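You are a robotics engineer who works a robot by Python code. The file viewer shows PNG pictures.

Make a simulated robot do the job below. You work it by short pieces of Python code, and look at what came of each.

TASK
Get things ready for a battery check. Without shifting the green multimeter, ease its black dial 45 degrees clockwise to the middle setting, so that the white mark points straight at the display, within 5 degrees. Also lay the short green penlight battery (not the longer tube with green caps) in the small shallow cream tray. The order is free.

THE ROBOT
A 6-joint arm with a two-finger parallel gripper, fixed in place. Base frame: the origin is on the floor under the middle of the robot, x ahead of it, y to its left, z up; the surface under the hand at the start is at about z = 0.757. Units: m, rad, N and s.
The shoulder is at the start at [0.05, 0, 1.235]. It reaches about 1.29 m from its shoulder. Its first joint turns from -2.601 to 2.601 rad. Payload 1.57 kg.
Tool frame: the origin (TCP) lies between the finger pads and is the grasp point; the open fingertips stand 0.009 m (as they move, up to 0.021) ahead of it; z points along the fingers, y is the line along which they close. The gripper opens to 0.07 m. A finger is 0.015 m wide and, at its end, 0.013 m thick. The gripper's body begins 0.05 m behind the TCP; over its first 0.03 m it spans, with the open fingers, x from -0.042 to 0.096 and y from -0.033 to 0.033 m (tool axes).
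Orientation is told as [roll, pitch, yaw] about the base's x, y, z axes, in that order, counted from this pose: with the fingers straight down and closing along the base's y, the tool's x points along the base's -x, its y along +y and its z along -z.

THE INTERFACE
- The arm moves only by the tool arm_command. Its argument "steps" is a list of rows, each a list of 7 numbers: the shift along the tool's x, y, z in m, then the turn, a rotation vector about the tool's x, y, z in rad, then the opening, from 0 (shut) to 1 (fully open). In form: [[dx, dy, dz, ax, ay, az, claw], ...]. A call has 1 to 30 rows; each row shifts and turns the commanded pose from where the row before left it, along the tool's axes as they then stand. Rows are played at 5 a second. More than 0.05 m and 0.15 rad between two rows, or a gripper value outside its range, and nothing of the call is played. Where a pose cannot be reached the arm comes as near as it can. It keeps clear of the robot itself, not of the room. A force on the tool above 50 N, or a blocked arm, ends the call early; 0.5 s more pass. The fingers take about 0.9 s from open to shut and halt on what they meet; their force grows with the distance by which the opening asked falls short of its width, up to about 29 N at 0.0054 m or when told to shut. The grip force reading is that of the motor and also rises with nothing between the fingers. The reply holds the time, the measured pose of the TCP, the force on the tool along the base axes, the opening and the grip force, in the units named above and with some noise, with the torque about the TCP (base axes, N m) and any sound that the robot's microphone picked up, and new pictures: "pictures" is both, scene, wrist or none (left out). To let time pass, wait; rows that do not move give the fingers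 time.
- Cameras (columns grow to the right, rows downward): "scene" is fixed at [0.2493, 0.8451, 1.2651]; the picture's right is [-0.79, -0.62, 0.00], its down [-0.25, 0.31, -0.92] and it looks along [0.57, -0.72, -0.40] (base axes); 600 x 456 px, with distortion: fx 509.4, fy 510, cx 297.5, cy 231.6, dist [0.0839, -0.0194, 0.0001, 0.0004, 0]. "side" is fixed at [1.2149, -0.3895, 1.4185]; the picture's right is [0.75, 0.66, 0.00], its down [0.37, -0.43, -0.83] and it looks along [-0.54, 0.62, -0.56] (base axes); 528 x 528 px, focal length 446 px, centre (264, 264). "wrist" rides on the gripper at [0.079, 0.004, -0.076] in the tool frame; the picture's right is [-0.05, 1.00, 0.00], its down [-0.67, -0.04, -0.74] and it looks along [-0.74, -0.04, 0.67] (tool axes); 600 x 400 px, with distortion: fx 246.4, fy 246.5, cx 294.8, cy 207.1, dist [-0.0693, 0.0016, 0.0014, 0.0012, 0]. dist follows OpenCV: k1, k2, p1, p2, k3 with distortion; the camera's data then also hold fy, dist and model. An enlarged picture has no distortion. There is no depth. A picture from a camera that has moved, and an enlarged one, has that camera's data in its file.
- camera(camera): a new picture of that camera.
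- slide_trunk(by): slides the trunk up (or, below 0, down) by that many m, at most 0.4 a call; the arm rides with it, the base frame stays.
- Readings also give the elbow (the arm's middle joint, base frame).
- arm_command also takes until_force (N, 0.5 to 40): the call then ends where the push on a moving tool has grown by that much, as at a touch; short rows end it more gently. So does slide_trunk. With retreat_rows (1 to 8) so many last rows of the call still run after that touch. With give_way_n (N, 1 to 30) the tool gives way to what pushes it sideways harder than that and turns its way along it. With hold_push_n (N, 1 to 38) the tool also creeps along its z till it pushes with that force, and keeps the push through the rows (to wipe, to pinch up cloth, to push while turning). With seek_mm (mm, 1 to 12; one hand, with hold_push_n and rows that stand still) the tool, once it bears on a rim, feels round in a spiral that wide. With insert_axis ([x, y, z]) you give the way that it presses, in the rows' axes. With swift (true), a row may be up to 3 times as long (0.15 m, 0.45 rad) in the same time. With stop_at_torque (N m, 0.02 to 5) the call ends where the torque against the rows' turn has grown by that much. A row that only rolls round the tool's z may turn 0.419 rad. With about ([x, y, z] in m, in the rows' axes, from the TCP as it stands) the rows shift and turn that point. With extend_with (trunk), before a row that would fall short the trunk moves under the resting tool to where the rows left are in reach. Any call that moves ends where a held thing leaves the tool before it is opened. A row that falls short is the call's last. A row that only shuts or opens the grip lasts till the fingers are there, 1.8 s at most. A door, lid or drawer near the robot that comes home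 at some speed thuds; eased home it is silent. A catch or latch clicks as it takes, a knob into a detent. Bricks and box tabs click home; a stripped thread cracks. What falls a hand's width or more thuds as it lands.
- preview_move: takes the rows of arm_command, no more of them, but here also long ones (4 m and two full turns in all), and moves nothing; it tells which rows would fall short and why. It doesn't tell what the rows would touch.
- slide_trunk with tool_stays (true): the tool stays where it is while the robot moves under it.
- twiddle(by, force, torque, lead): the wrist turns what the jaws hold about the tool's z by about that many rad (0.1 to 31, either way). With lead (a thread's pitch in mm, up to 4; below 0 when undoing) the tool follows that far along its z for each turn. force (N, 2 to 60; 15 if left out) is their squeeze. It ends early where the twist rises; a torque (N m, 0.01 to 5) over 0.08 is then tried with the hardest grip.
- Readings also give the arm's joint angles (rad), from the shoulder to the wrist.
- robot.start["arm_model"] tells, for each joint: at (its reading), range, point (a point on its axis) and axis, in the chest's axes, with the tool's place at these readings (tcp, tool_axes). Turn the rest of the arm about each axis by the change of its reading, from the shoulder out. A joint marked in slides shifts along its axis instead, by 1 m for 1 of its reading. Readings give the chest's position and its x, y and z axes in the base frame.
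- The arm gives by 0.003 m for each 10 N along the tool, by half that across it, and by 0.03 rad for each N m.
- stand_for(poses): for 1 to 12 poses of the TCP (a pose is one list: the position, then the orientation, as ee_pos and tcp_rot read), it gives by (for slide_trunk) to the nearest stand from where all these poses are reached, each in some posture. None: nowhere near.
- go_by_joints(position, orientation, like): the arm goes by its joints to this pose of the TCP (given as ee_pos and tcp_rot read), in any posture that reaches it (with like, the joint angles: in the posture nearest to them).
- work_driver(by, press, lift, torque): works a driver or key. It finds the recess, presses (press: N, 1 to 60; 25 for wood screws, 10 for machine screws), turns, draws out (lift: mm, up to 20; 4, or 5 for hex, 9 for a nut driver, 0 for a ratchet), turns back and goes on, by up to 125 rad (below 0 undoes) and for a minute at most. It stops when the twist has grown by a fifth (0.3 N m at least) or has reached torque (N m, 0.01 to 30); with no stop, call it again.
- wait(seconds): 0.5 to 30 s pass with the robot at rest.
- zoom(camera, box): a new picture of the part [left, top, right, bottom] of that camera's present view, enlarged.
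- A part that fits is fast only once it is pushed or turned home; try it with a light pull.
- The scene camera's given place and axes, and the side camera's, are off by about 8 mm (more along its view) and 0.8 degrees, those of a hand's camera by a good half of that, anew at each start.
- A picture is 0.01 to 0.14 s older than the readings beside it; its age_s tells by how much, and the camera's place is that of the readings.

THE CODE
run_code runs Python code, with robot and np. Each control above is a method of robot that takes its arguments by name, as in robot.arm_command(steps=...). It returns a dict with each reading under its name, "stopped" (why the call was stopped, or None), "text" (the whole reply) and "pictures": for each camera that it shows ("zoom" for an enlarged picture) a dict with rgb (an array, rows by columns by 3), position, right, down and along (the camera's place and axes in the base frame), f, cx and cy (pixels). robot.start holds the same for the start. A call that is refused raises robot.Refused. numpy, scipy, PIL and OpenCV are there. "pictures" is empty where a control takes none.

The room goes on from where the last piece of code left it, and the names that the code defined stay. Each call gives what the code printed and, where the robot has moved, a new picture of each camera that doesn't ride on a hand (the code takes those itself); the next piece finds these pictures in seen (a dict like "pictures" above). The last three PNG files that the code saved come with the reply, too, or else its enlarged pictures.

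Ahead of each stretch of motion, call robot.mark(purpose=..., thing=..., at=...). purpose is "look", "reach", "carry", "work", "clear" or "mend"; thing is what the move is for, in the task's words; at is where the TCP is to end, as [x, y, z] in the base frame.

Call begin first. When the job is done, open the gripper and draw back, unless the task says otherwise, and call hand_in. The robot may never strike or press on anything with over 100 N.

Request:
begin()

```text
The code runs in /workdir/runs/start0.
clock: 0.0
ee_pos: [0.7759, -0.038, 1.0478]
tcp_rot: [0.0, 0.0, 0.0]
wrist_force: [0.0, 0.6, 0.0]
ft_torque: [0.0, 0.03, -0.02]
finger_gap: 0.0696
grip_force: 0.0
joint angles: [0.052, 0.0, 0.124, 0.124, 0.0, -1.571, -0.052]
elbow: [0.6735, -0.0315, 1.24]
trunk travel left (down, up): [-0.73, 0.24]
chest position: [-0.0005, -0.0006, 1.2343]
chest axes: [[1.0, 0.0, -0.0001], [0.0, 1.0, 0.0], [0.0001, 0.0, 1.0]]
at 0 s; pictures: scene, side
```

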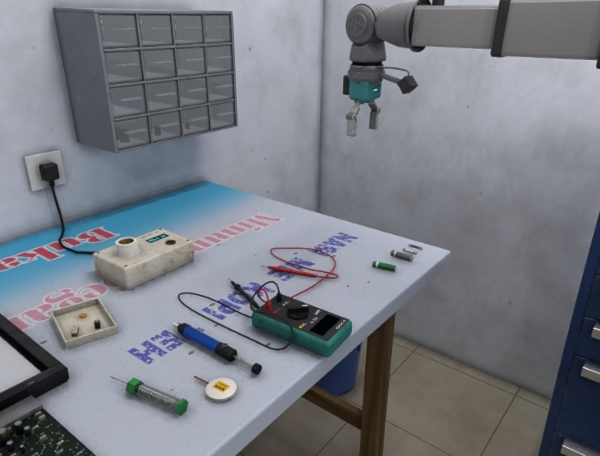

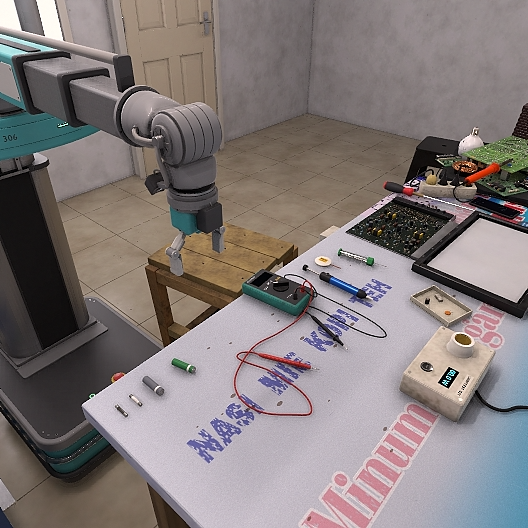

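```python
import numpy as np, json
from PIL import Image
print({k:(v if k not in('pictures',) else None) for k,v in robot.start.items()})
def save(p,n): Image.fromarray(np.asarray(p['rgb']).astype(np.uint8)).save(n)
Z={}
def zm(cam,box,name):
    r=robot.zoom(camera=cam,box=box); p=r['pictures']['zoom']; Z[name]=p; save(p,name+'.png'); print(name,{k:v for k,v in p.items() if k!='rgb'},p['rgb'].shape); return p
zm('scene',[245,275,360,365],'sc_mm')
zm('side',[235,255,325,330],'si_mm')
zm('scene',[360,230,440,285],'sc_bat')
```

```text
{'stopped': None, 'text': 'clock: 0.0\nee_pos: [0.7759, -0.038, 1.0478]\ntcp_rot: [0.0, 0.0, 0.0]\nwrist_force: [0.0, 0.6, 0.0]\nft_torque: [0.0, 0.03, -0.02]\nfinger_gap: 0.0696\ngrip_force: 0.0\njoint angles: [0.052, 0.0, 0.124, 0.124, 0.0, -1.571, -0.052]\nelbow: [0.6735, -0.0315, 1.24]\ntrunk travel left (down, up): [-0.73, 0.24]\nchest position: [-0.0005, -0.0006, 1.2343]\nchest axes: [[1.0, 0.0, -0.0001], [0.0, 1.0, 0.0], [0.0001, 0.0, 1.0]]', 'clock': 0.0, 'ee_pos': [0.7759, -0.038, 1.0478], 'tcp_rot': [0.0, 0.0, 0.0], 'wrist_force': [0.0, 0.6, 0.0], 'ft_torque': [0.0, 0.03, -0.02], 'finger_gap': 0.0696, 'grip_force': 0.0, 'joint angles': [0.052, 0.0, 0.124, 0.124, 0.0, -1.571, -0.052], 'elbow': [0.6735, -0.0315, 1.24], 'trunk travel left (down, up)': [-0.73, 0.24], 'chest position': [-0.0005, -0.0006, 1.2343], 'chest axes': [[1.0, 0.0, -0.0001], [0.0, 1.0, 0.0], [0.0001, 0.0, 1.0]], 'pictures': None, 'arm_model': {'at': [0.05236, 0.00017, 0.12322, 0.12322, 0.0, -1.5708, -0.05236], 'range': [[-2.56563, 2.56563], [0.0, 0.0], [0.0, 0.31416], [0.0, 0.31416], [-2.86234, 2.86234], [-2.00713, 2.00713], [-3.00197, 3.00197]], 'point': [[0.0499, 0.0, -0.1098], [0.0499, 0.0, 0.0002], [0.5325, -0.0253, 0.0002], [0.6756, -0.0328, 0.0002], [0.6756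, -0.0328, 0.0002], [0.7754, -0.0381, 0.0003], [0.7754, -0.0381, -0.0647]], 'axis': [[0.0001, 0.0, -1.0], [0.0, 0.0, 0.0], [0.9986, -0.0524, 0.0001], [0.9986, -0.0524, 0.0001], [0.9986, -0.0524, 0.0001], [-0.0524, -0.9986, 0.0001], [0.0001, -0.0001, -1.0]], 'slides': [False, False, True, True, False, False, False], 'tcp': [0.7754, -0.0381, -0.1858], 'tool_axes': [[-1.0, 0.0, -0.0001], [0.0, 1.0, -0.0001], [0.0001, -0.0001, -1.0]]}}
sc_mm {'position': array([0.2493, 0.8451, 1.2651]), 'right': array([-0.7863, -0.6179,  0.    ]), 'down': array([-0.2452,  0.312 , -0.9179]), 'along': array([ 0.5672, -0.7217, -0.3968]), 'f': 2586.6, 'cx': 274.7, 'cy': -219.8, 'age_s': 0.114} (453, 600, 3)
si_mm {'position': array([ 1.2149, -0.3895,  1.4185]), 'right': array([0.7545, 0.6563, 0.    ]), 'down': array([ 0.3705, -0.4259, -0.8254]), 'along': array([-0.5418,  0.6228, -0.5645]), 'f': 2616.2, 'cx': 170.1, 'cy': 96.8, 'age_s': 0.086} (528, 528, 3)
sc_bat {'position': array([0.2493, 0.8451, 1.2651]), 'right': array([-0.7863, -0.6179,  0.    ]), 'down': array([-0.2452,  0.312 , -0.9179]), 'along': array([ 0.5672, -0.7217, -0.3968]), 'f': 3860.8, 'cx': -472.9, 'cy': 31.1, 'age_s': 0.114} (453, 600, 3)
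at 0 s; pictures: sc_mm.png, si_mm.png, sc_bat.png
```

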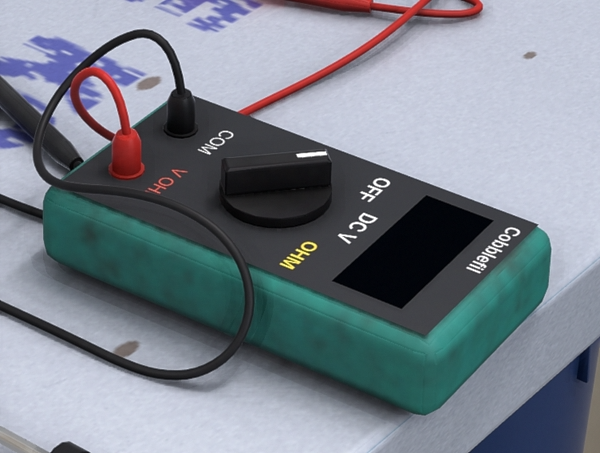

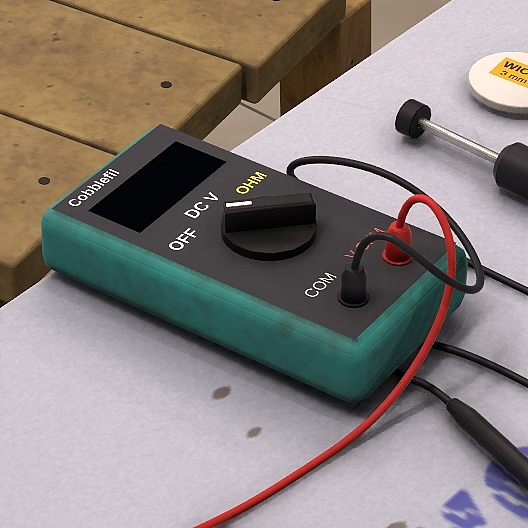

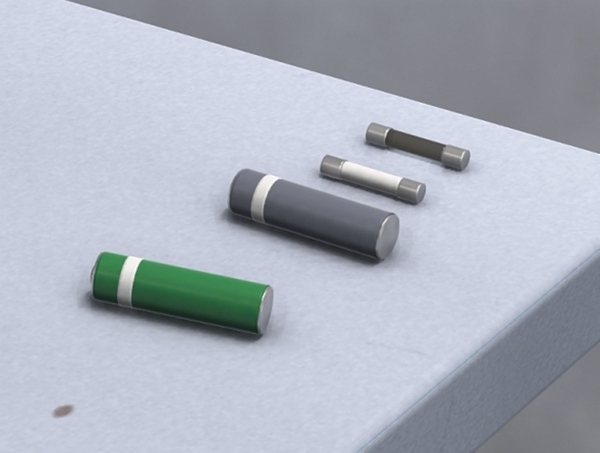

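```python
zm('side',[105,340,205,430],'si_bat')
zm('side',[400,270,485,340],'si_tray')
zm('scene',[40,285,130,360],'sc_tray')
```

```text
si_bat {'position': array([ 1.2149, -0.3895,  1.4185]), 'right': array([0.7545, 0.6563, 0.    ]), 'down': array([ 0.3705, -0.4259, -0.8254]), 'along': array([-0.5418,  0.6228, -0.5645]), 'f': 2354.6, 'cx': 839.5, 'cy': -374.9, 'age_s': 0.086} (528, 528, 3)
si_tray {'position': array([ 1.2149, -0.3895,  1.4185]), 'right': array([0.7545, 0.6563, 0.    ]), 'down': array([ 0.3705, -0.4259, -0.8254]), 'along': array([-0.5418,  0.6228, -0.5645]), 'f': 2770.1, 'cx': -844.8, 'cy': 9.3, 'age_s': 0.086} (528, 528, 3)
sc_tray {'position': array([0.2493, 0.8451, 1.2651]), 'right': array([-0.7863, -0.6179,  0.    ]), 'down': array([-0.2452,  0.312 , -0.9179]), 'along': array([ 0.5672, -0.7217, -0.3968]), 'f': 3109.5, 'cx': 1575.2, 'cy': -319.3, 'age_s': 0.114} (453, 600, 3)
at 0 s; pictures: si_bat.png, si_tray.png, sc_tray.png
```

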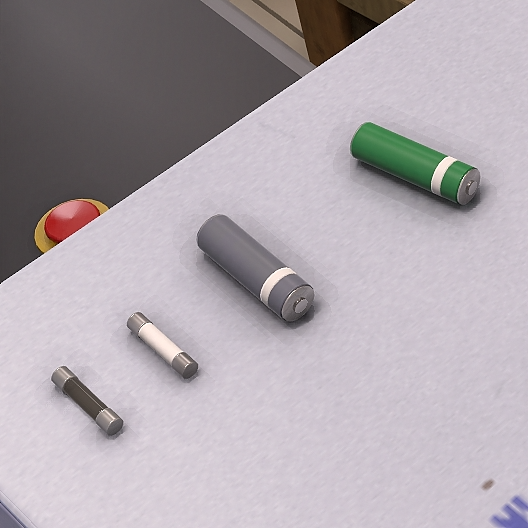

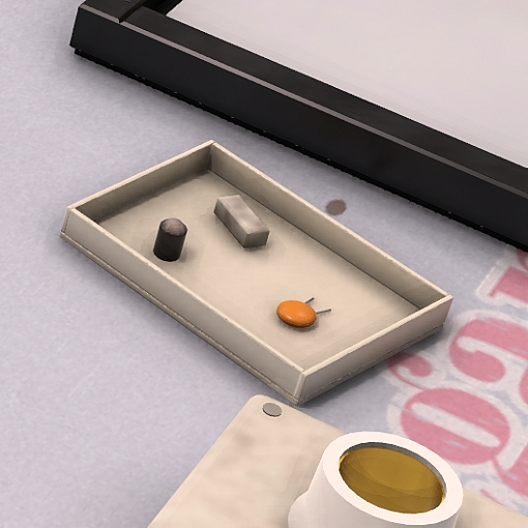

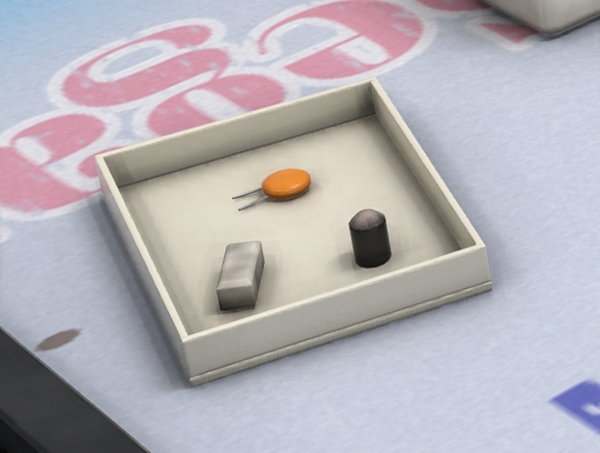

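```python
r=robot.camera(camera='wrist'); W0=r['pictures']['wrist']; print({k:v for k,v in W0.items() if k!='rgb'})
Image.fromarray(W0['rgb']).resize((1200,800),Image.LANCZOS).save('w0.png')
S0=robot.start['pictures']
for k in S0: print(k,{a:v for a,v in S0[k].items() if a!='rgb'})
Image.fromarray(S0['scene']['rgb']).resize((1200,912),Image.LANCZOS).save('sc0.png')
Image.fromarray(S0['side']['rgb']).resize((1056,1056),Image.LANCZOS).save('si0.png')
```

```text
{'position': array([ 0.6967, -0.0335,  1.1249]), 'right': array([ 5.300e-02,  9.986e-01, -3.000e-04]), 'down': array([ 0.6658, -0.0351,  0.7453]), 'along': array([ 0.7442, -0.0397, -0.6668]), 'f': 246.4, 'cx': 294.8, 'cy': 207.1, 'fy': 246.5, 'dist': array([-0.0693,  0.0016,  0.0014,  0.0012,  0.    ]), 'model': 'radial', 'age_s': 0.034}
scene {'position': array([0.2493, 0.8451, 1.2651]), 'right': array([-0.7863, -0.6179,  0.    ]), 'down': array([-0.2452,  0.312 , -0.9179]), 'along': array([ 0.5672, -0.7217, -0.3968]), 'f': 509.4, 'cx': 297.5, 'cy': 231.6, 'fy': 510.0, 'dist': array([ 0.0839, -0.0194,  0.0001,  0.0004,  0.    ]), 'model': 'radial', 'age_s': 0.114}
wrist {'position': array([ 0.6967, -0.0335,  1.1249]), 'right': array([ 5.300e-02,  9.986e-01, -3.000e-04]), 'down': array([ 0.6658, -0.0351,  0.7453]), 'along': array([ 0.7442, -0.0397, -0.6668]), 'f': 246.4, 'cx': 294.8, 'cy': 207.1, 'fy': 246.5, 'dist': array([-0.0693,  0.0016,  0.0014,  0.0012,  0.    ]), 'model': 'radial', 'age_s': 0.034}
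side {'position': array([ 1.2149, -0.3895,  1.4185]), 'right': array([0.7545, 0.6563, 0.    ]), 'down': array([ 0.3705, -0.4259, -0.8254]), 'along': array([-0.5418,  0.6228, -0.5645]), 'f': 445.9, 'cx': 264.0, 'cy': 264.0, 'age_s': 0.086}
at 0 s; pictures: w0.png, sc0.png, si0.png
```

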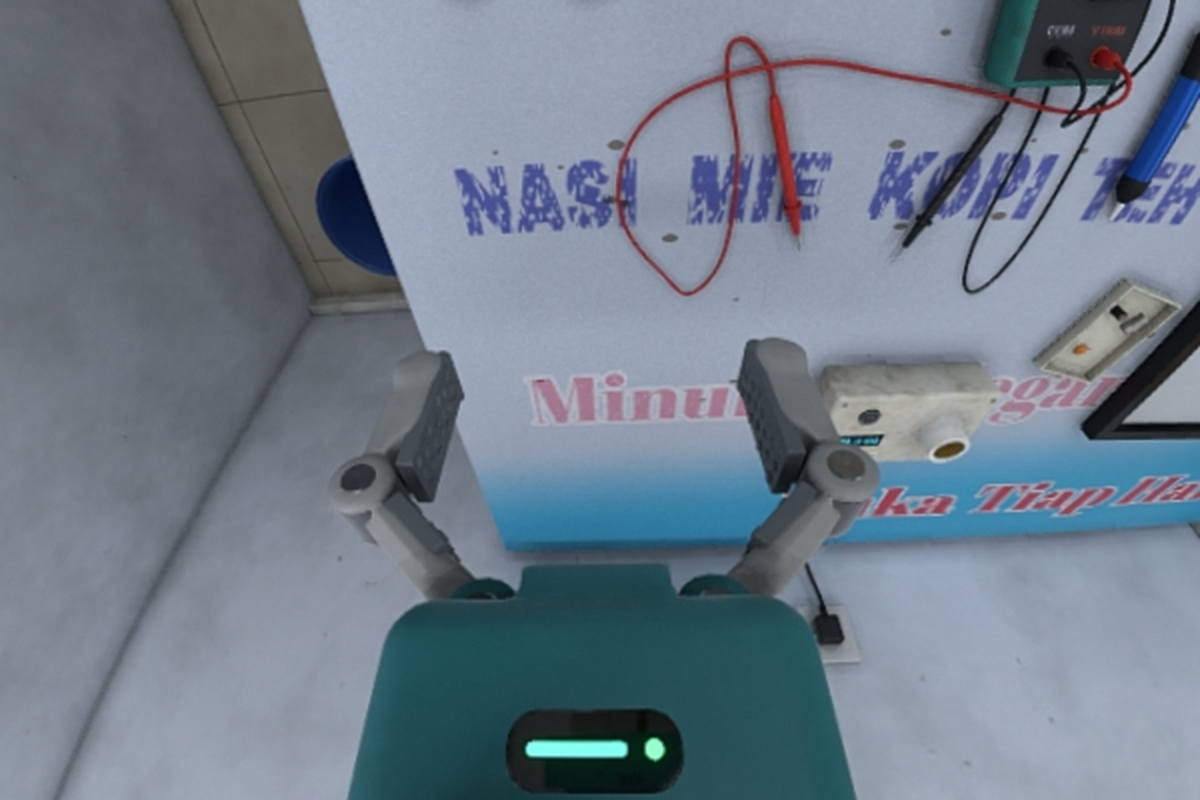

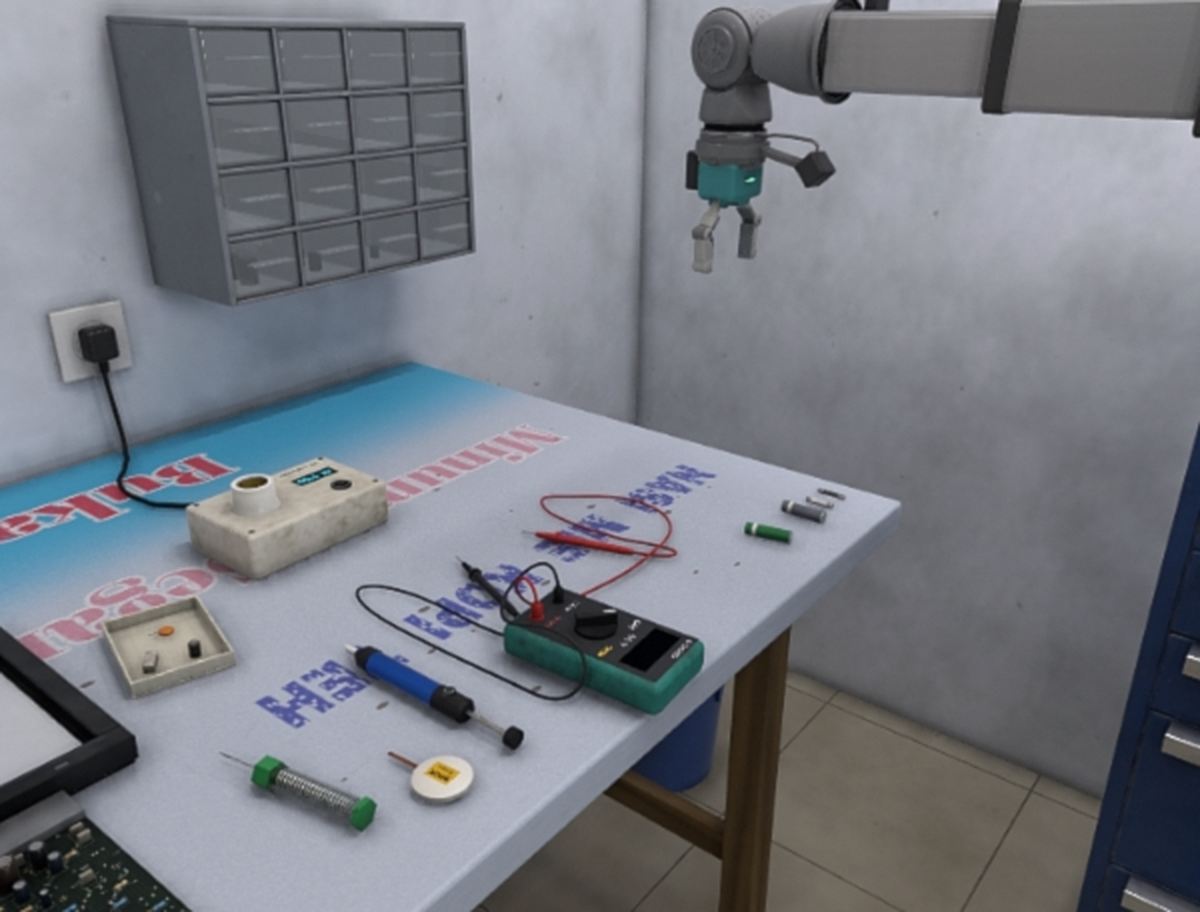

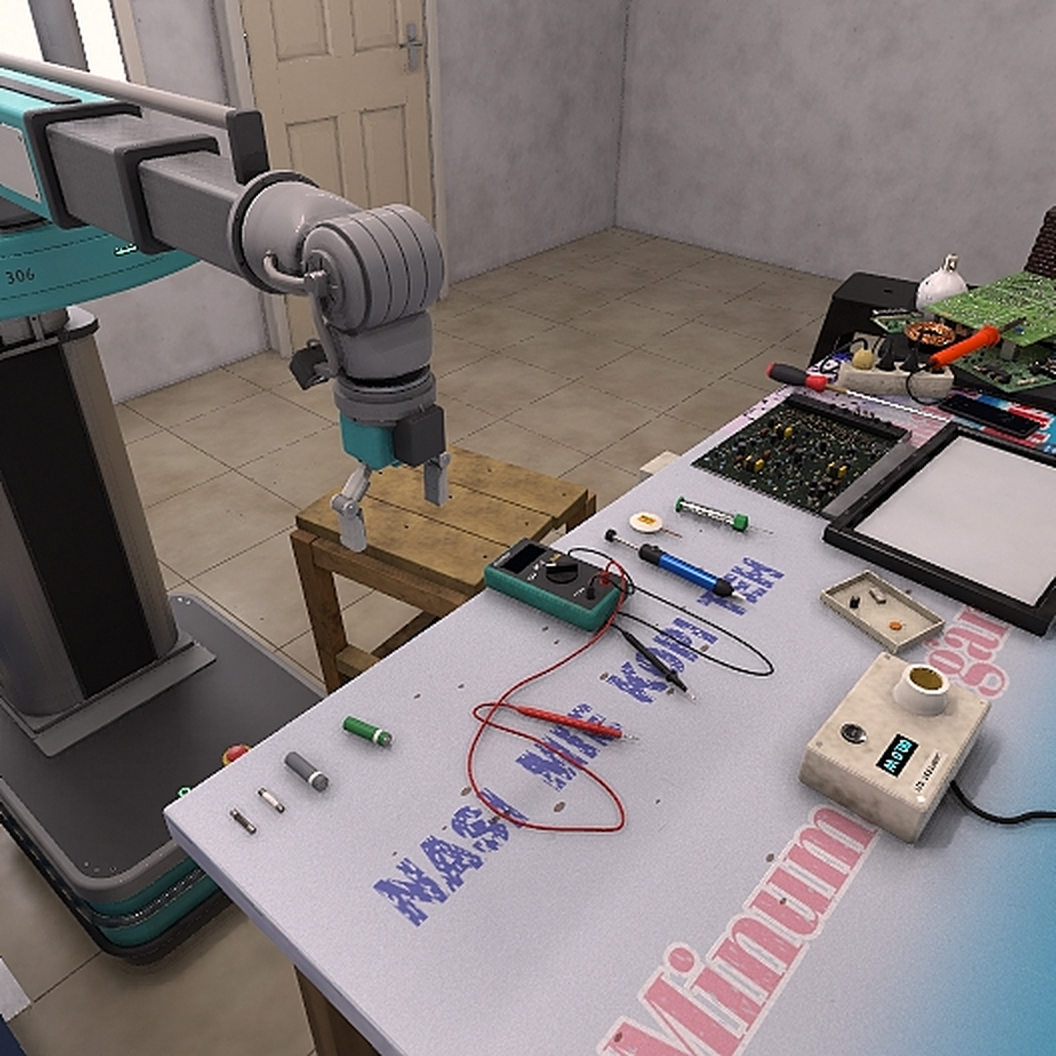

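```python
import cv2
def ray(p,uv):
    u,v=uv
    f=p['f']; fy=p.get('fy',f)
    if 'dist' in p and p['dist'] is not None:
        K=np.array([[f,0,p['cx']],[0,fy,p['cy']],[0,0,1.]])
        x,y=cv2.undistortPoints(np.array([[[u,v]]],float),K,np.array(p['dist'],float))[0,0]
    else: x,y=(u-p['cx'])/f,(v-p['cy'])/fy
    d=np.array(p['along'])+x*np.array(p['right'])+y*np.array(p['down'])
    return np.array(p['position'],float),d/np.linalg.norm(d)
def tri(*obs):
    A=np.zeros((3,3));b=np.zeros(3);R=[ray(p,uv) for p,uv in obs]
    for o,d in R:
        M=np.eye(3)-np.outer(d,d);A+=M;b+=M@o
    X=np.linalg.solve(A,b)
    return X,[round(1000*np.linalg.norm(np.cross(X-o,d)),1) for o,d in R]
def onz(p,uv,z):
    o,d=ray(p,uv);return o+d*(z-o[2])/d[2]
def proj(p,X):
    v=np.array(X)-p['position'];c=np.array([v@p['right'],v@p['down'],v@p['along']])
    f=p['f']; fy=p.get('fy',f)
    if 'dist' in p:
        K=np.array([[f,0,p['cx']],[0,fy,p['cy']],[0,0,1.]])
        return cv2.projectPoints(c[None],np.zeros(3),np.zeros(3),K,np.array(p['dist'],float))[0][0,0]
    return np.array([p['cx']+f*c[0]/c[2],p['cy']+fy*c[1]/c[2]])
np.set_printoptions(precision=4,suppress=True)
for n,a,b in [('panelA',(537,225),(52,208)),('panelB',(428,335),(161,125)),('mark',(312,156),(238,204)),('dispA',(426,196),(88,210)),('dispB',(494,220),(122,228))]:
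    print(n,tri((Z['sc_mm'],a),(Z['si_mm'],b)))
for n,a,b in [('t1',(97,157),(452,297)),('t2',(373,78),(303,373)),('t3',(486,246),(68,207)),('t4',(184,340),(212,142)),('orange',(287,182),(296,312))]:
    print(n,tri((Z['sc_tray'],a),(Z['si_tray'],b)))
print('bat+',tri((Z['sc_bat'],(96,275)),(Z['si_bat'],(470,186))))
print('bat-',tri((Z['sc_bat'],(265,310)),(Z['si_bat'],(362,141))))
zm('scene',[330,70,420,145],'sc_g')
zm('side',[150,190,240,280],'si_g')
zm('wrist',[470,0,600,90],'w_mm')
```

```text
panelA (array([0.6296, 0.2155, 0.789 ]), [np.float64(2.9), np.float64(2.9)])
panelB (array([0.6233, 0.2884, 0.7885]), [np.float64(2.4), np.float64(2.4)])
mark (array([0.6979, 0.2495, 0.8058]), [np.float64(2.8), np.float64(2.8)])
dispA (array([0.6561, 0.2237, 0.7951]), [np.float64(13.5), np.float64(13.5)])
dispB (array([0.6501, 0.2236, 0.7859]), [np.float64(4.5), np.float64(4.5)])
t1 (array([1.0682, 0.4965, 0.7732]), [np.float64(5.1), np.float64(5.1)])
t2 (array([1.0444, 0.421 , 0.7736]), [np.float64(5.3), np.float64(5.3)])
t3 (array([0.9406, 0.4527, 0.773 ]), [np.float64(4.1), np.float64(4.1)])
t4 (array([0.9643, 0.5285, 0.7727]), [np.float64(4.8), np.float64(4.8)])
orange (array([1.0267, 0.4625, 0.7643]), [np.float64(4.8), np.float64(4.8)])
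bat+ (array([ 0.7268, -0.0293,  0.7653]), [np.float64(2.8), np.float64(2.8)])
bat- (array([ 0.6794, -0.0408,  0.7648]), [np.float64(2.6), np.float64(2.6)])
sc_g {'position': array([0.2493, 0.8451, 1.2651]), 'right': array([-0.7863, -0.6179,  0.    ]), 'down': array([-0.2452,  0.312 , -0.9179]), 'along': array([ 0.5672, -0.7217, -0.3968]), 'f': 3112.9, 'cx': -170.0, 'cy': 977.8, 'age_s': 0.114} (453, 600, 3)
si_g {'position': array([ 1.2149, -0.3895,  1.4185]), 'right': array([0.7545, 0.6563, 0.    ]), 'down': array([ 0.3705, -0.4259, -0.8254]), 'along': array([-0.5418,  0.6228, -0.5645]), 'f': 2616.2, 'cx': 668.8, 'cy': 434.1, 'age_s': 0.086} (528, 528, 3)
w_mm {'position': array([ 0.6967, -0.0335,  1.1249]), 'right': array([ 0.053 ,  0.9986, -0.0003]), 'down': array([ 0.6658, -0.0351,  0.7453]), 'along': array([ 0.7442, -0.0397, -0.6668]), 'f': 636.1, 'cx': -461.5, 'cy': 716.1, 'age_s': 0.034} (396, 600, 3)
at 0 s; pictures: sc_g.png, si_g.png, w_mm.png
```

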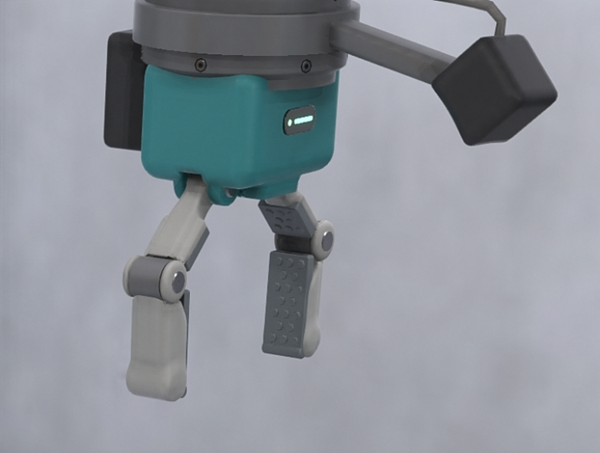

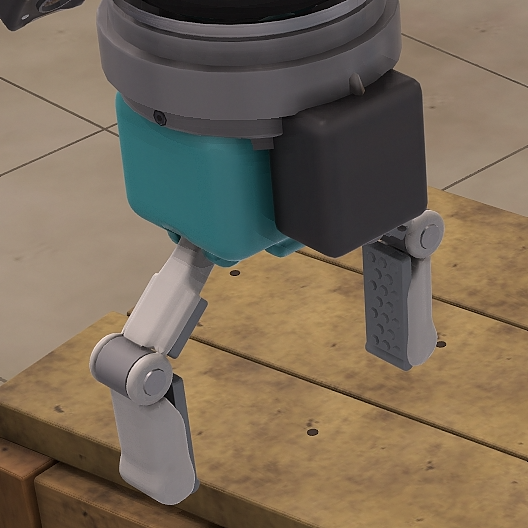

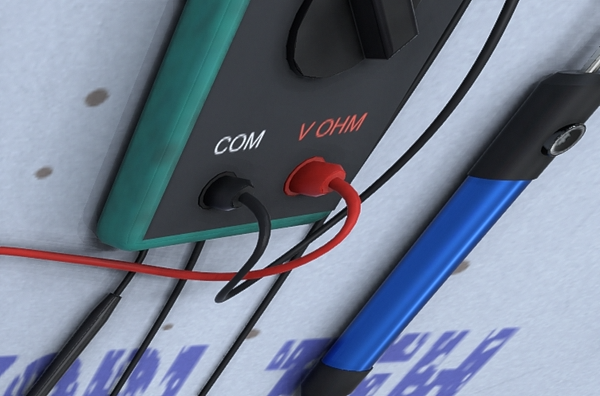

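```python
def tiles(cam,boxes):
    out=[]
    for b in boxes:
        out.append(robot.zoom(camera=cam,box=b)['pictures']['zoom'])
    return out
T={}
T['scene']=tiles('scene',[[x,y,x+150,y+113] for x in (20,165,310) for y in (190,298)])
T['side']=tiles('side',[[x,y,x+150,y+150] for x in (80,225,370) for y in (230,375)])
T['wrist']=tiles('wrist',[[x,y,x+180,y+120] for x in (140,280,420) for y in (0,110)])
from scipy.spatial.transform import Rotation as Ro
def corr(p,c):
    if c is None: return p
    q=dict(p);R=Ro.from_rotvec(c[3:6]).as_matrix()
    q['position']=np.array(p['position'])+c[:3]
    for k in('right','down','along'): q[k]=R@np.array(p[k])
    return q
def ortho(ps,x0,x1,y0,y1,z,res,c=None):
    # rows: x grows downward; cols: y grows right  (true view from above)
    xs=np.arange(x0,x1,res);ys=np.arange(y0,y1,res)
    X,Y=np.meshgrid(xs,ys,indexing='ij');P=np.stack([X,Y,np.full_like(X,z)],-1)
    out=np.zeros(X.shape+(3,),np.uint8)
    for p in ps:
        p=corr(p,c);v=P-p['position'];w=v@p['along']
        a=(v@p['right'])/w;b=(v@p['down'])/w
        if 'dist' in p:
            k1,k2,p1,p2,k3=p['dist'];r2=a*a+b*b;s=1+k1*r2+k2*r2*r2
            a,b=a*s+2*p1*a*b+p2*(r2+2*a*a),b*s+p1*(r2+2*b*b)+2*p2*a*b
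        u=p['cx']+p['f']*a;vv=p['cy']+p.get('fy',p['f'])*b
        h,wd=p['rgb'].shape[:2];m=(u>1)&(u<wd-2)&(vv>1)&(vv<h-2)&(w>0)
        im=cv2.remap(np.asarray(p['rgb']),u.astype(np.float32),vv.astype(np.float32),cv2.INTER_CUBIC)
        out[m]=im[m]
    return out
for k in T: Image.fromarray(ortho(T[k],0.58,1.2,-0.25,0.62,0.757,0.0007)).save('o_'+k+'.png')
print(robot.preview_move(steps=[[0.07,0,0.2,0,0,0,0.5]])['text'])
```

```text
would fall short: row 1 (row 1: the arm can't take that pose from this posture; short by 0.211 m and 0.0 rad; the last pose is in reach with the trunk moved by -0.2 m; with extend_with the robot looks for a place from which the rows are in reach)
at 0 s; pictures: scene, side, o_scene.png, o_side.png, o_wrist.png
```

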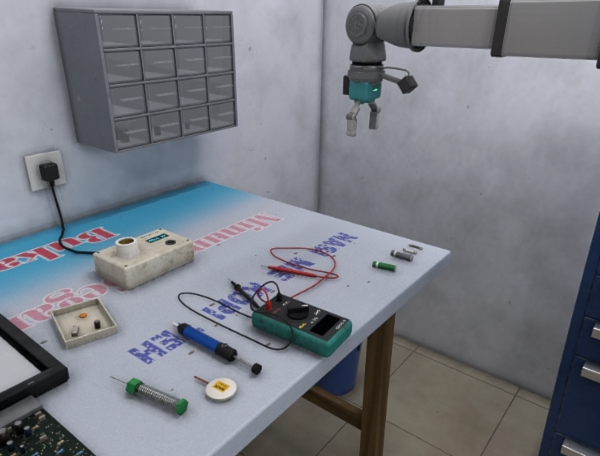

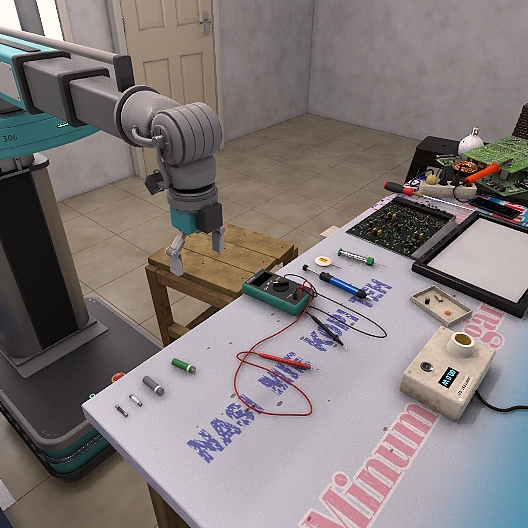

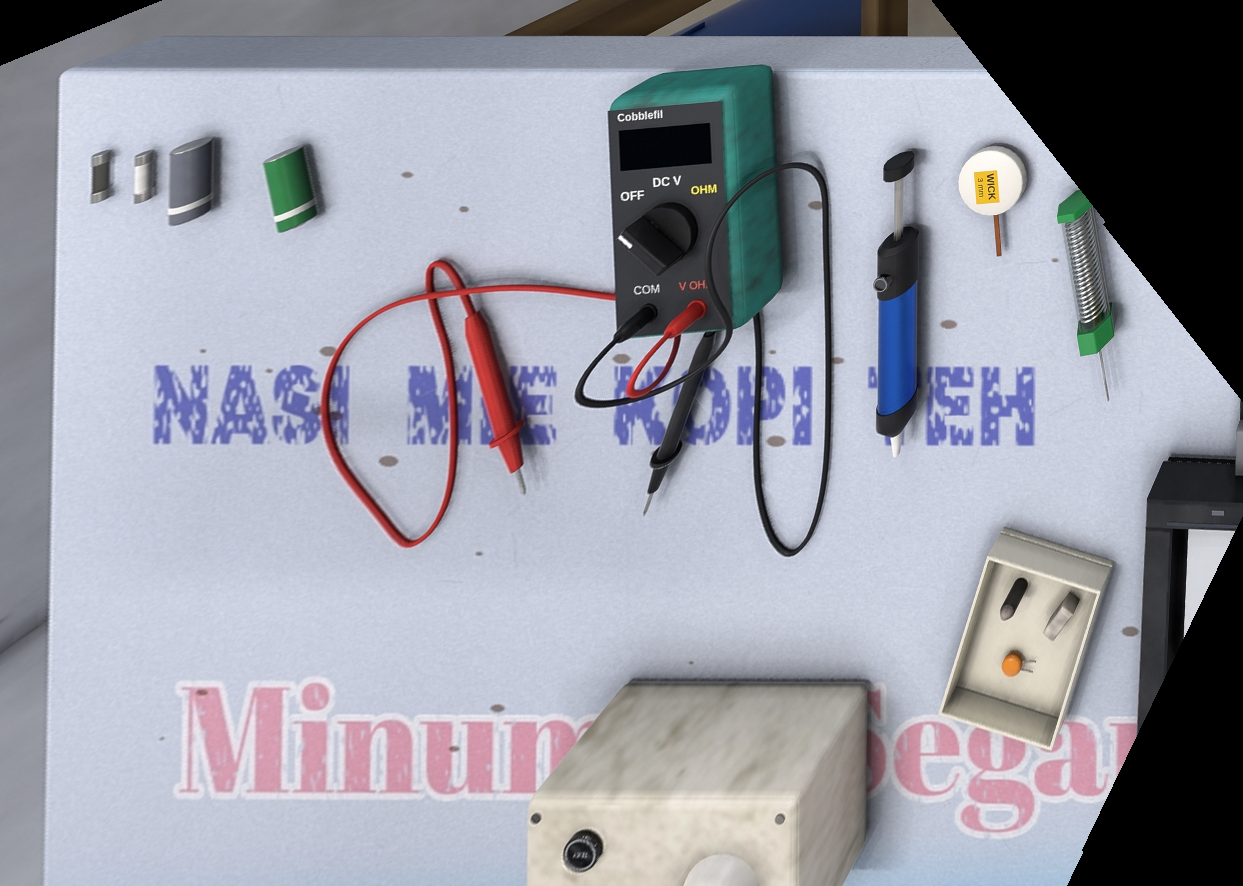

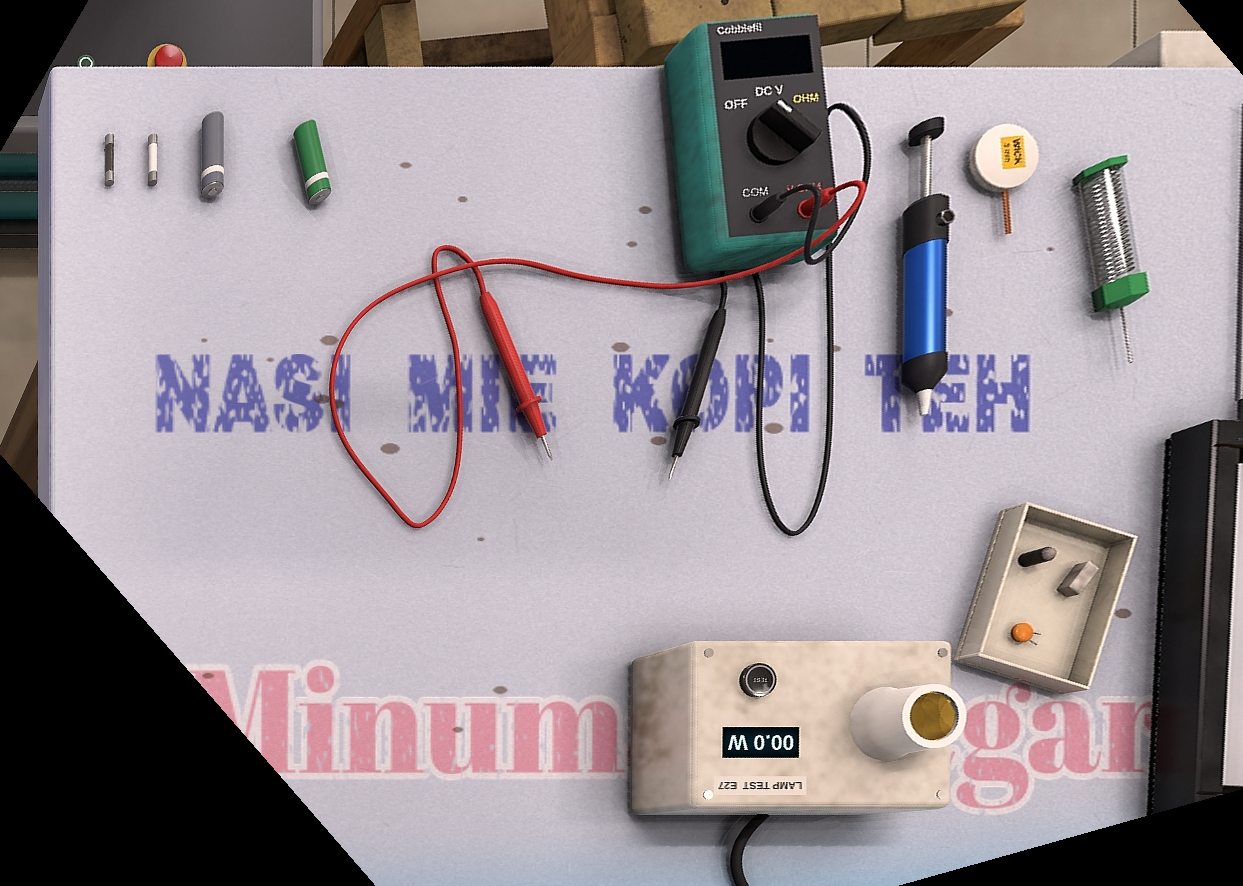

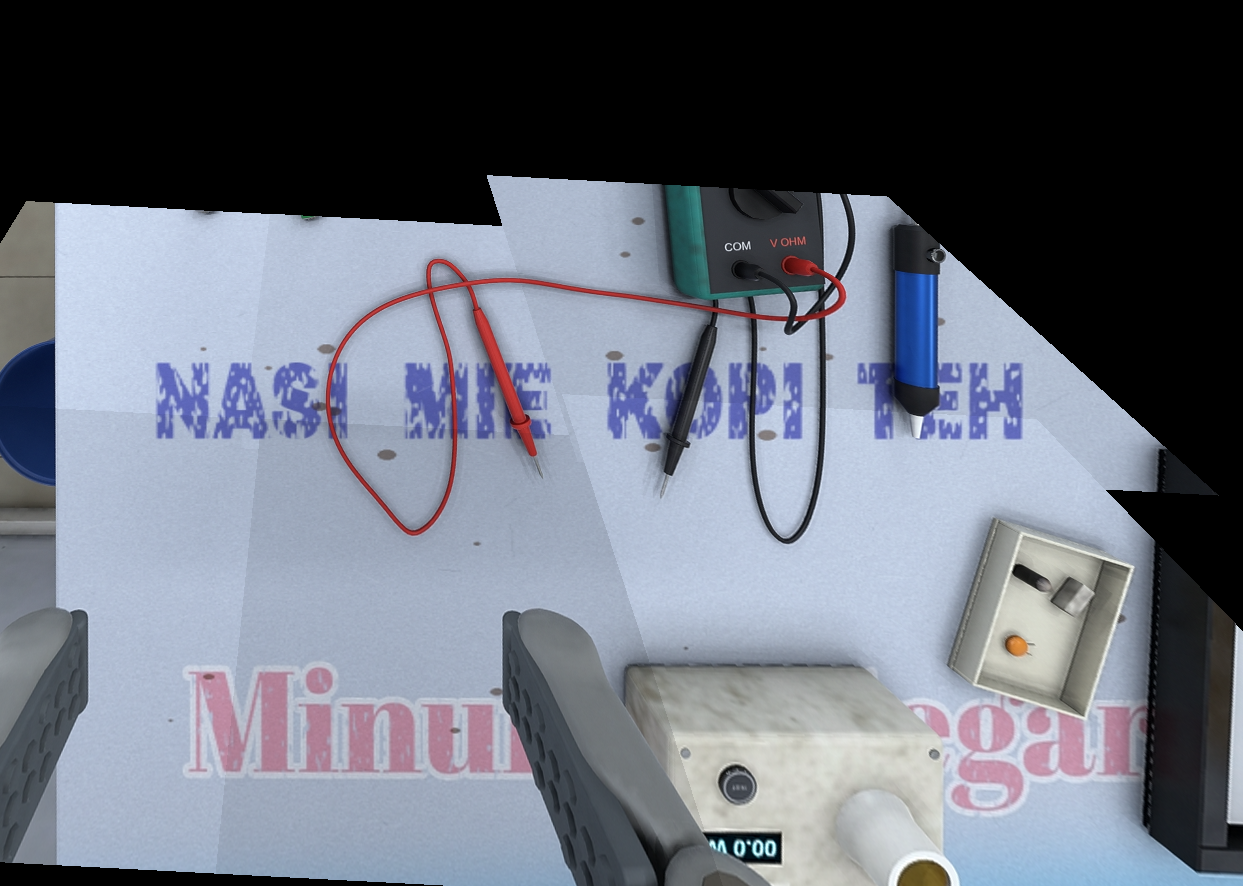

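```python
zm('wrist',[140,160,290,310],'w_fl')
zm('wrist',[320,155,470,305],'w_fr')
print(robot.preview_move(steps=[[0.0,0,0.01,0,0,0,0.5],[0.0,0,0.01,0,0,0,0.5],[0.0,0,0.01,0,0,0,0.5],[0.0,0,0.02,0,0,0,0.5],[0.0,0,0.02,0,0,0,0.5]])['text'])
print(robot.preview_move(steps=[[0.0,0,-0.01,0,0,0,0.5],[0.0,0,-0.01,0,0,0,0.5],[0.0,0,-0.01,0,0,0,0.5],[0.0,0,-0.02,0,0,0,0.5],[0.0,0,-0.02,0,0,0,0.5]])['text'])
print(robot.preview_move(steps=[[0.07,0,0,0,0,0,0.5]])['text'])
```

```text
w_fl {'position': array([ 0.6967, -0.0335,  1.1249]), 'right': array([ 0.053 ,  0.9986, -0.0003]), 'down': array([ 0.6658, -0.0351,  0.7453]), 'along': array([ 0.7442, -0.0397, -0.6668]), 'f': 624.4, 'cx': 511.1, 'cy': 123.9, 'age_s': 0.034} (396, 600, 3)
w_fr {'position': array([ 0.6967, -0.0335,  1.1249]), 'right': array([ 0.053 ,  0.9986, -0.0003]), 'down': array([ 0.6658, -0.0351,  0.7453]), 'along': array([ 0.7442, -0.0397, -0.6668]), 'f': 622.2, 'cx': 36.4, 'cy': 137.3, 'age_s': 0.034} (396, 600, 3)
would fall short: row 1, 2, 3, 4, 5 (row 1: the arm can't take that pose from this posture; short by 0.01 m and 0.0 rad; no clear posture reaches the last pose from here; with extend_with the robot looks for a place from which the rows are in reach)
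would fall short: row 1, 2, 3, 4, 5 (row 1: the arm can't take that pose from this posture; short by 0.01 m and 0.0 rad; no clear posture reaches the last pose from here; with extend_with the robot looks for a place from which the rows are in reach)
every row is in reach
at 0 s; pictures: scene, side, w_fl.png, w_fr.png
```

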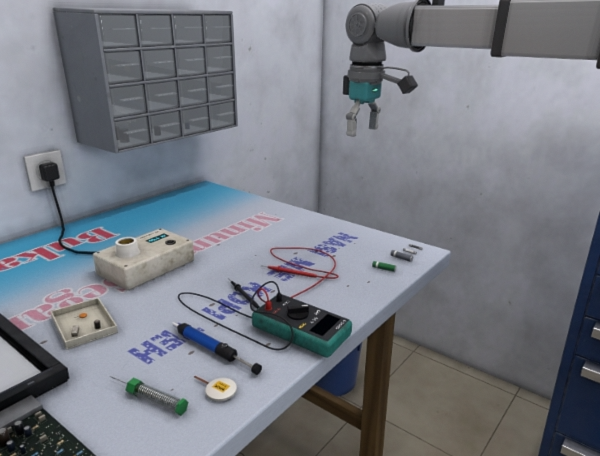

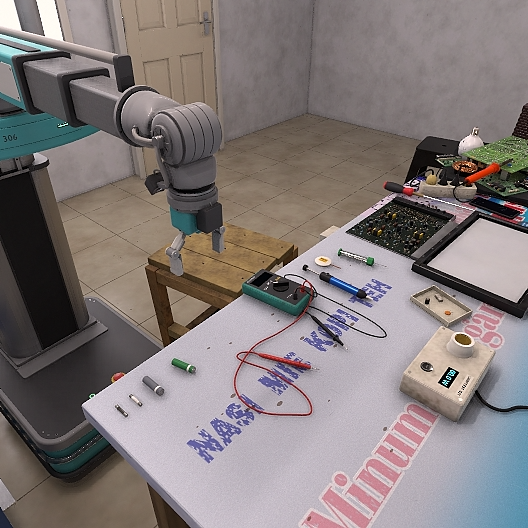

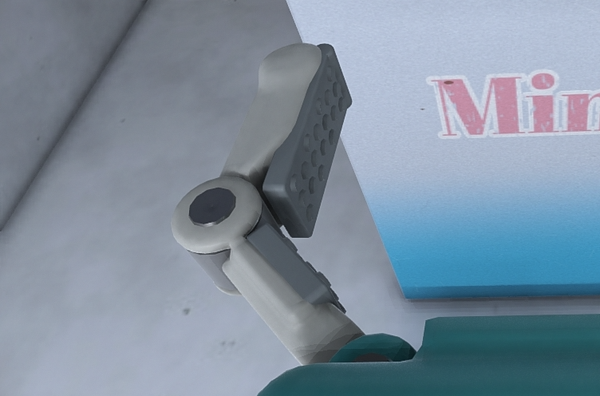

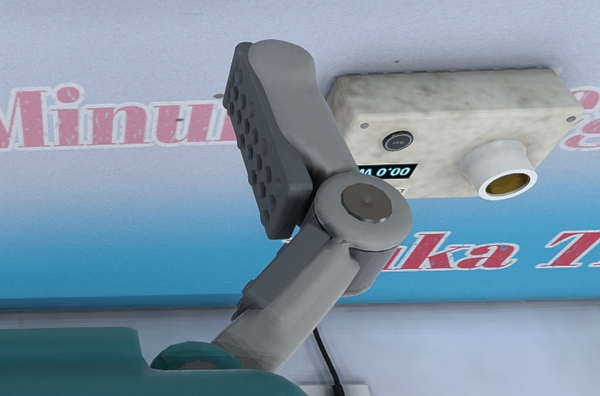

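```python
from scipy.optimize import least_squares
OM={k:ortho(T[k],0.58,1.2,-0.25,0.62,0.757,0.0007) for k in T}
def refine(k,c,r,w=13):
    im=OM[k][r-w+4:r+w-3,c-w:c+w+1].astype(float)
    g=im[...,2]; bg=np.percentile(g,80); d=np.clip(bg-g-0.35*(bg-g.min()),0,None)
    from scipy import ndimage as ni
    lab,n=ni.label(d>0); l=lab[w-4,w]
    if l==0: return c,r
    yy,xx=ni.center_of_mass(np.minimum(d,0.6*d.max())*(lab==l))
    cc,rr=c-w+xx,r-w+4+yy
    return (cc,rr) if np.hypot(cc-c,rr-r)<2.0 else (c,r)
st=[((407,175),(405,165),None),((464,209),(462,199),None),((328,351),(329,340),(326,349)),((388,461),(390,448),(386,454)),((479,553),(481,539),(477,543)),
((621,358),(620,347),(614,355)),((776,441),(773,428),(766,435)),((203,351),(204,340),(203,349)),((498,708),(500,689),None),((454,748),(458,729),(455,730)),((202,692),(208,676),(208,677)),
((1130,631),(1123,613),None),((1055,260),(1050,249),None),(None,(645,210),(638,221)),(None,(632,244),(625,254)),((691,662),None,(686,648)),((161,738),None,(171,720))]
nonpl=[((536,818),(709,652),(685,753)),((780,819),(942,652),(934,754))]
cams=['scene','side','wrist']
base={k:{a:S0[k][a] for a in('position','right','down','along')} for k in cams}
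def o2dir(k,cr):
    X=np.array([0.58+cr[1]*0.0007,-0.25+cr[0]*0.0007,0.757]);d=X-base[k]['position'];return d/np.linalg.norm(d)
pts=[] # (planar, {cam:dir})
for s in st: pts.append((True,{k:o2dir(k,refine(k,*c)) for k,c in zip(cams,s) if c}))
for s in nonpl: pts.append((False,{k:o2dir(k,c) for k,c in zip(cams,s) if c}))
for a,b in [((537,225),(52,208)),((428,335),(161,125)),((312,156),(238,204))]:
    pts.append((False,{'scene':ray(Z['sc_mm'],a)[1],'side':ray(Z['si_mm'],b)[1]}))
for a,b in [((97,157),(452,297)),((373,78),(303,373)),((486,246),(68,207)),((184,340),(212,142))]:
    pts.append((False,{'scene':ray(Z['sc_tray'],a)[1],'side':ray(Z['si_tray'],b)[1]}))
tcp0=np.array([0.7757,-0.038,1.0480])
# knuckle pins: (cam,pic,uv,sx,sy)
kn=[('scene','sc_g',(178,281),-1,1),('scene','sc_g',(327,240),-1,-1),('side','si_g',(156,383),1,-1),('side','si_g',(430,236),1,1),('wrist','w_fl',(212,206),-1,-1),('wrist','w_fr',(367,201),-1,1)]
pad=[('scene','sc_g',(263,351),1,-1),('scene','sc_g',(301,358),-1,-1),('side','si_g',(366,350),-1,1),('side','si_g',(406,370),1,1),('wrist','w_fl',(331,45),-1,-1),('wrist','w_fl',(352,103),1,-1),('wrist','w_fr',(238,43),-1,1),('wrist','w_fr',(222,102),1,1)]
def angres(k,c,d,X):
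    R=Ro.from_rotvec(c[3:6]).as_matrix();o=base[k]['position']+c[:3]
    v=X-o;v=v/np.linalg.norm(v);return np.cross(R@d,v)
X0=[]
for pl,ob in pts:
    A=np.zeros((3,3));b=np.zeros(3)
    for k,d in ob.items():
        M=np.eye(3)-np.outer(d,d);A+=M;b+=M@base[k]['position']
    X0.append(np.linalg.solve(A,b))
def fun(v):
    C={k:v[6*i:6*i+6] for i,k in enumerate(cams)};zt=v[18];g=v[19:25];X=v[25:].reshape(-1,3);r=[]
    for k in cams:
        s=0.55 if k=='wrist' else 1
        r+=list(C[k][:3]/(0.005*s))+list(C[k][3:]/(0.008*s))
    r.append((zt-0.757)/0.002)
    sg={'scene':0.0005,'side':0.0005,'wrist':0.0012}
    for (pl,ob),x in zip(pts,X):
        if pl:r.append((x[2]-zt)/0.0001)
        for k,d in ob.items(): r+=list(angres(k,C[k],d,x)/sg[k])
    for k,pn,uv,sx,sy in kn: r+=list(angres(k,C[k],ray(Z[pn],uv)[1],tcp0+[sx*g[0],sy*g[1],g[2]])/(0.003 if k=='wrist' else 0.0007))
    for k,pn,uv,sx,sy in pad: r+=list(angres(k,C[k],ray(Z[pn],uv)[1],tcp0+[sx*g[3],sy*g[4],g[5]])/(0.005 if k=='wrist' else 0.001))
    r+=[(g[3]-0.007)/0.001,(g[4]-0.035)/0.0005,(g[5]+0.0085)/0.001]
    return np.array(r)
v0=np.r_[np.zeros(18),0.757,0.009,0.042,0.025,0.007,0.035,-0.009,np.ravel(X0)]
sol=least_squares(fun,v0);v=sol.x
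CC={k:v[6*i:6*i+6] for i,k in enumerate(cams)}
print(CC,v[18],v[19:25],np.sqrt(np.mean(sol.fun**2)),np.abs(sol.fun).max())
cov=np.linalg.inv(sol.jac.T@sol.jac);sd=np.sqrt(np.diag(cov))
print(sd[:25]);print(np.c_[v[25:].reshape(-1,3),sd[25:].reshape(-1,3)])
```

```text
{'scene': array([ 0.0045, -0.0079, -0.0011, -0.0022,  0.0095,  0.0003]), 'side': array([-0.0008, -0.0066,  0.0004,  0.0028, -0.0082,  0.    ]), 'wrist': array([-0.0045, -0.0018,  0.0037, -0.0029, -0.0026,  0.0005])} 0.755001828748522 [ 0.009   0.0457  0.0284  0.0076  0.0354 -0.0085] 0.3118795301180294 1.6450053568378606
[0.0029 0.0034 0.0017 0.001  0.0013 0.0025 0.0022 0.0017 0.002  0.0013
 0.0019 0.0025 0.0006 0.0004 0.001  0.0016 0.0018 0.0026 0.0013 0.0005
 0.0003 0.0009 0.0003 0.0003 0.0008]
[[ 0.7005  0.0285  0.755   0.0008  0.0008  0.0013]
 [ 0.7242  0.0685  0.755   0.0008  0.0009  0.0013]
 [ 0.8225 -0.0241  0.755   0.0006  0.0006  0.0013]
 [ 0.8979  0.0186  0.755   0.0008  0.0007  0.0013]
 [ 0.9612  0.0827  0.755   0.001   0.0009  0.0013]
 [ 0.8269  0.1801  0.755   0.0009  0.001   0.0013]
 [ 0.8834  0.2882  0.755   0.0011  0.0014  0.0013]
 [ 0.8226 -0.1121  0.755   0.0007  0.0007  0.0013]
 [ 1.0668  0.097   0.755   0.0013  0.0012  0.0013]
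 [ 1.0944  0.0676  0.755   0.0014  0.0011  0.0013]
 [ 1.0568 -0.1085  0.755   0.0013  0.001   0.0013]
 [ 1.0127  0.5359  0.755   0.0018  0.0022  0.0013]
 [ 0.7582  0.4817  0.755   0.0015  0.002   0.0013]
 [ 0.7313  0.1968  0.755   0.0009  0.0011  0.0013]
 [ 0.7551  0.1876  0.755   0.0009  0.0011  0.0013]
 [ 1.0352  0.2312  0.755   0.0014  0.0014  0.0013]
 [ 1.088  -0.1356  0.755   0.0016  0.0013  0.0013]
 [ 1.0537  0.1955  0.8054  0.0013  0.0013  0.0012]
 [ 1.0536  0.3478  0.8053  0.0015  0.0017  0.0013]
 [ 0.6312  0.2097  0.7861  0.001   0.0012  0.0013]
 [ 0.6248  0.2823  0.7857  0.0012  0.0014  0.0013]
 [ 0.6992  0.244   0.8028  0.001   0.0013  0.0012]
 [ 1.0691  0.4916  0.7695  0.0018  0.0022  0.0014]
 [ 1.0452  0.4164  0.7698  0.0017  0.0019  0.0013]
 [ 0.9414  0.4476  0.7696  0.0015  0.0019  0.0013]
 [ 0.9652  0.5233  0.7694  0.0017  0.0022  0.0014]]
at 0 s; pictures: none, as the robot has not moved
```

```python
def cz(n):
    k={'sc':'scene','si':'side','w_':'wrist'}[n[:2]];return corr(Z[n],CC[k])
def grid(im,x0,y0,res,step=0.01):
    im=im.copy();h,w=im.shape[:2]
    for x in np.arange(np.ceil(x0/step)*step,x0+h*res,step):
        r=int(round((x-x0)/res));cv2.line(im,(0,r),(8,r),(255,255,0),1);cv2.putText(im,'%.2f'%x,(10,r+4),0,0.35,(255,255,0),1)
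        for y in np.arange(np.ceil(y0/step)*step,y0+w*res,step):
            c=int(round((y-y0)/res));cv2.circle(im,(c,r),1,(255,0,255),-1)
    for y in np.arange(np.ceil(y0/step)*step,y0+w*res,step):
        c=int(round((y-y0)/res));cv2.putText(im,'%.2f'%y,(c-12,10),0,0.33,(255,255,0),1)
    return im
def omap(ps,box,z,res): return grid(ortho(ps,*box,z,res),box[0],box[2],res)
zm('scene',[275,295,325,333],'sc_dial');zm('side',[260,265,300,305],'si_dial')
bx=(0.61,0.79,0.19,0.31)
Image.fromarray(np.hstack([omap([cz('sc_mm')],bx,0.786,0.00025),omap([cz('si_mm')],bx,0.786,0.00025)])).save('a.png')
bx=(0.675,0.745,0.22,0.29)
Image.fromarray(np.hstack([omap([cz('sc_dial')],bx,0.8028,0.000125),omap([cz('si_dial')],bx,0.8028,0.000125)])).save('b.png')
bx=(0.93,1.08,0.40,0.54)
Image.fromarray(np.hstack([omap([cz('sc_tray')],bx,0.758,0.00025),omap([cz('si_tray')],bx,0.758,0.00025)])).save('c.png')
print('bat+',tri((cz('sc_bat'),(96,275)),(cz('si_bat'),(470,186))))
print('bat-',tri((cz('sc_bat'),(265,310)),(cz('si_bat'),(362,141))))
```

```text
sc_dial {'position': array([0.2493, 0.8451, 1.2651]), 'right': array([-0.7863, -0.6179,  0.    ]), 'down': array([-0.2452,  0.312 , -0.9179]), 'along': array([ 0.5672, -0.7217, -0.3968]), 'f': 6112.7, 'cx': 269.9, 'cy': -758.3, 'age_s': 0.114} (453, 600, 3)
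si_dial {'position': array([ 1.2149, -0.3895,  1.4185]), 'right': array([0.7545, 0.6563, 0.    ]), 'down': array([ 0.3705, -0.4259, -0.8254]), 'along': array([-0.5418,  0.6228, -0.5645]), 'f': 5886.5, 'cx': 52.8, 'cy': -13.2, 'age_s': 0.086} (528, 528, 3)
bat+ (array([ 0.728 , -0.0347,  0.7618]), [np.float64(0.0), np.float64(0.0)])
bat- (array([ 0.6807, -0.0465,  0.7614]), [np.float64(0.2), np.float64(0.2)])
at 0 s; pictures: a.png, b.png, c.png
```

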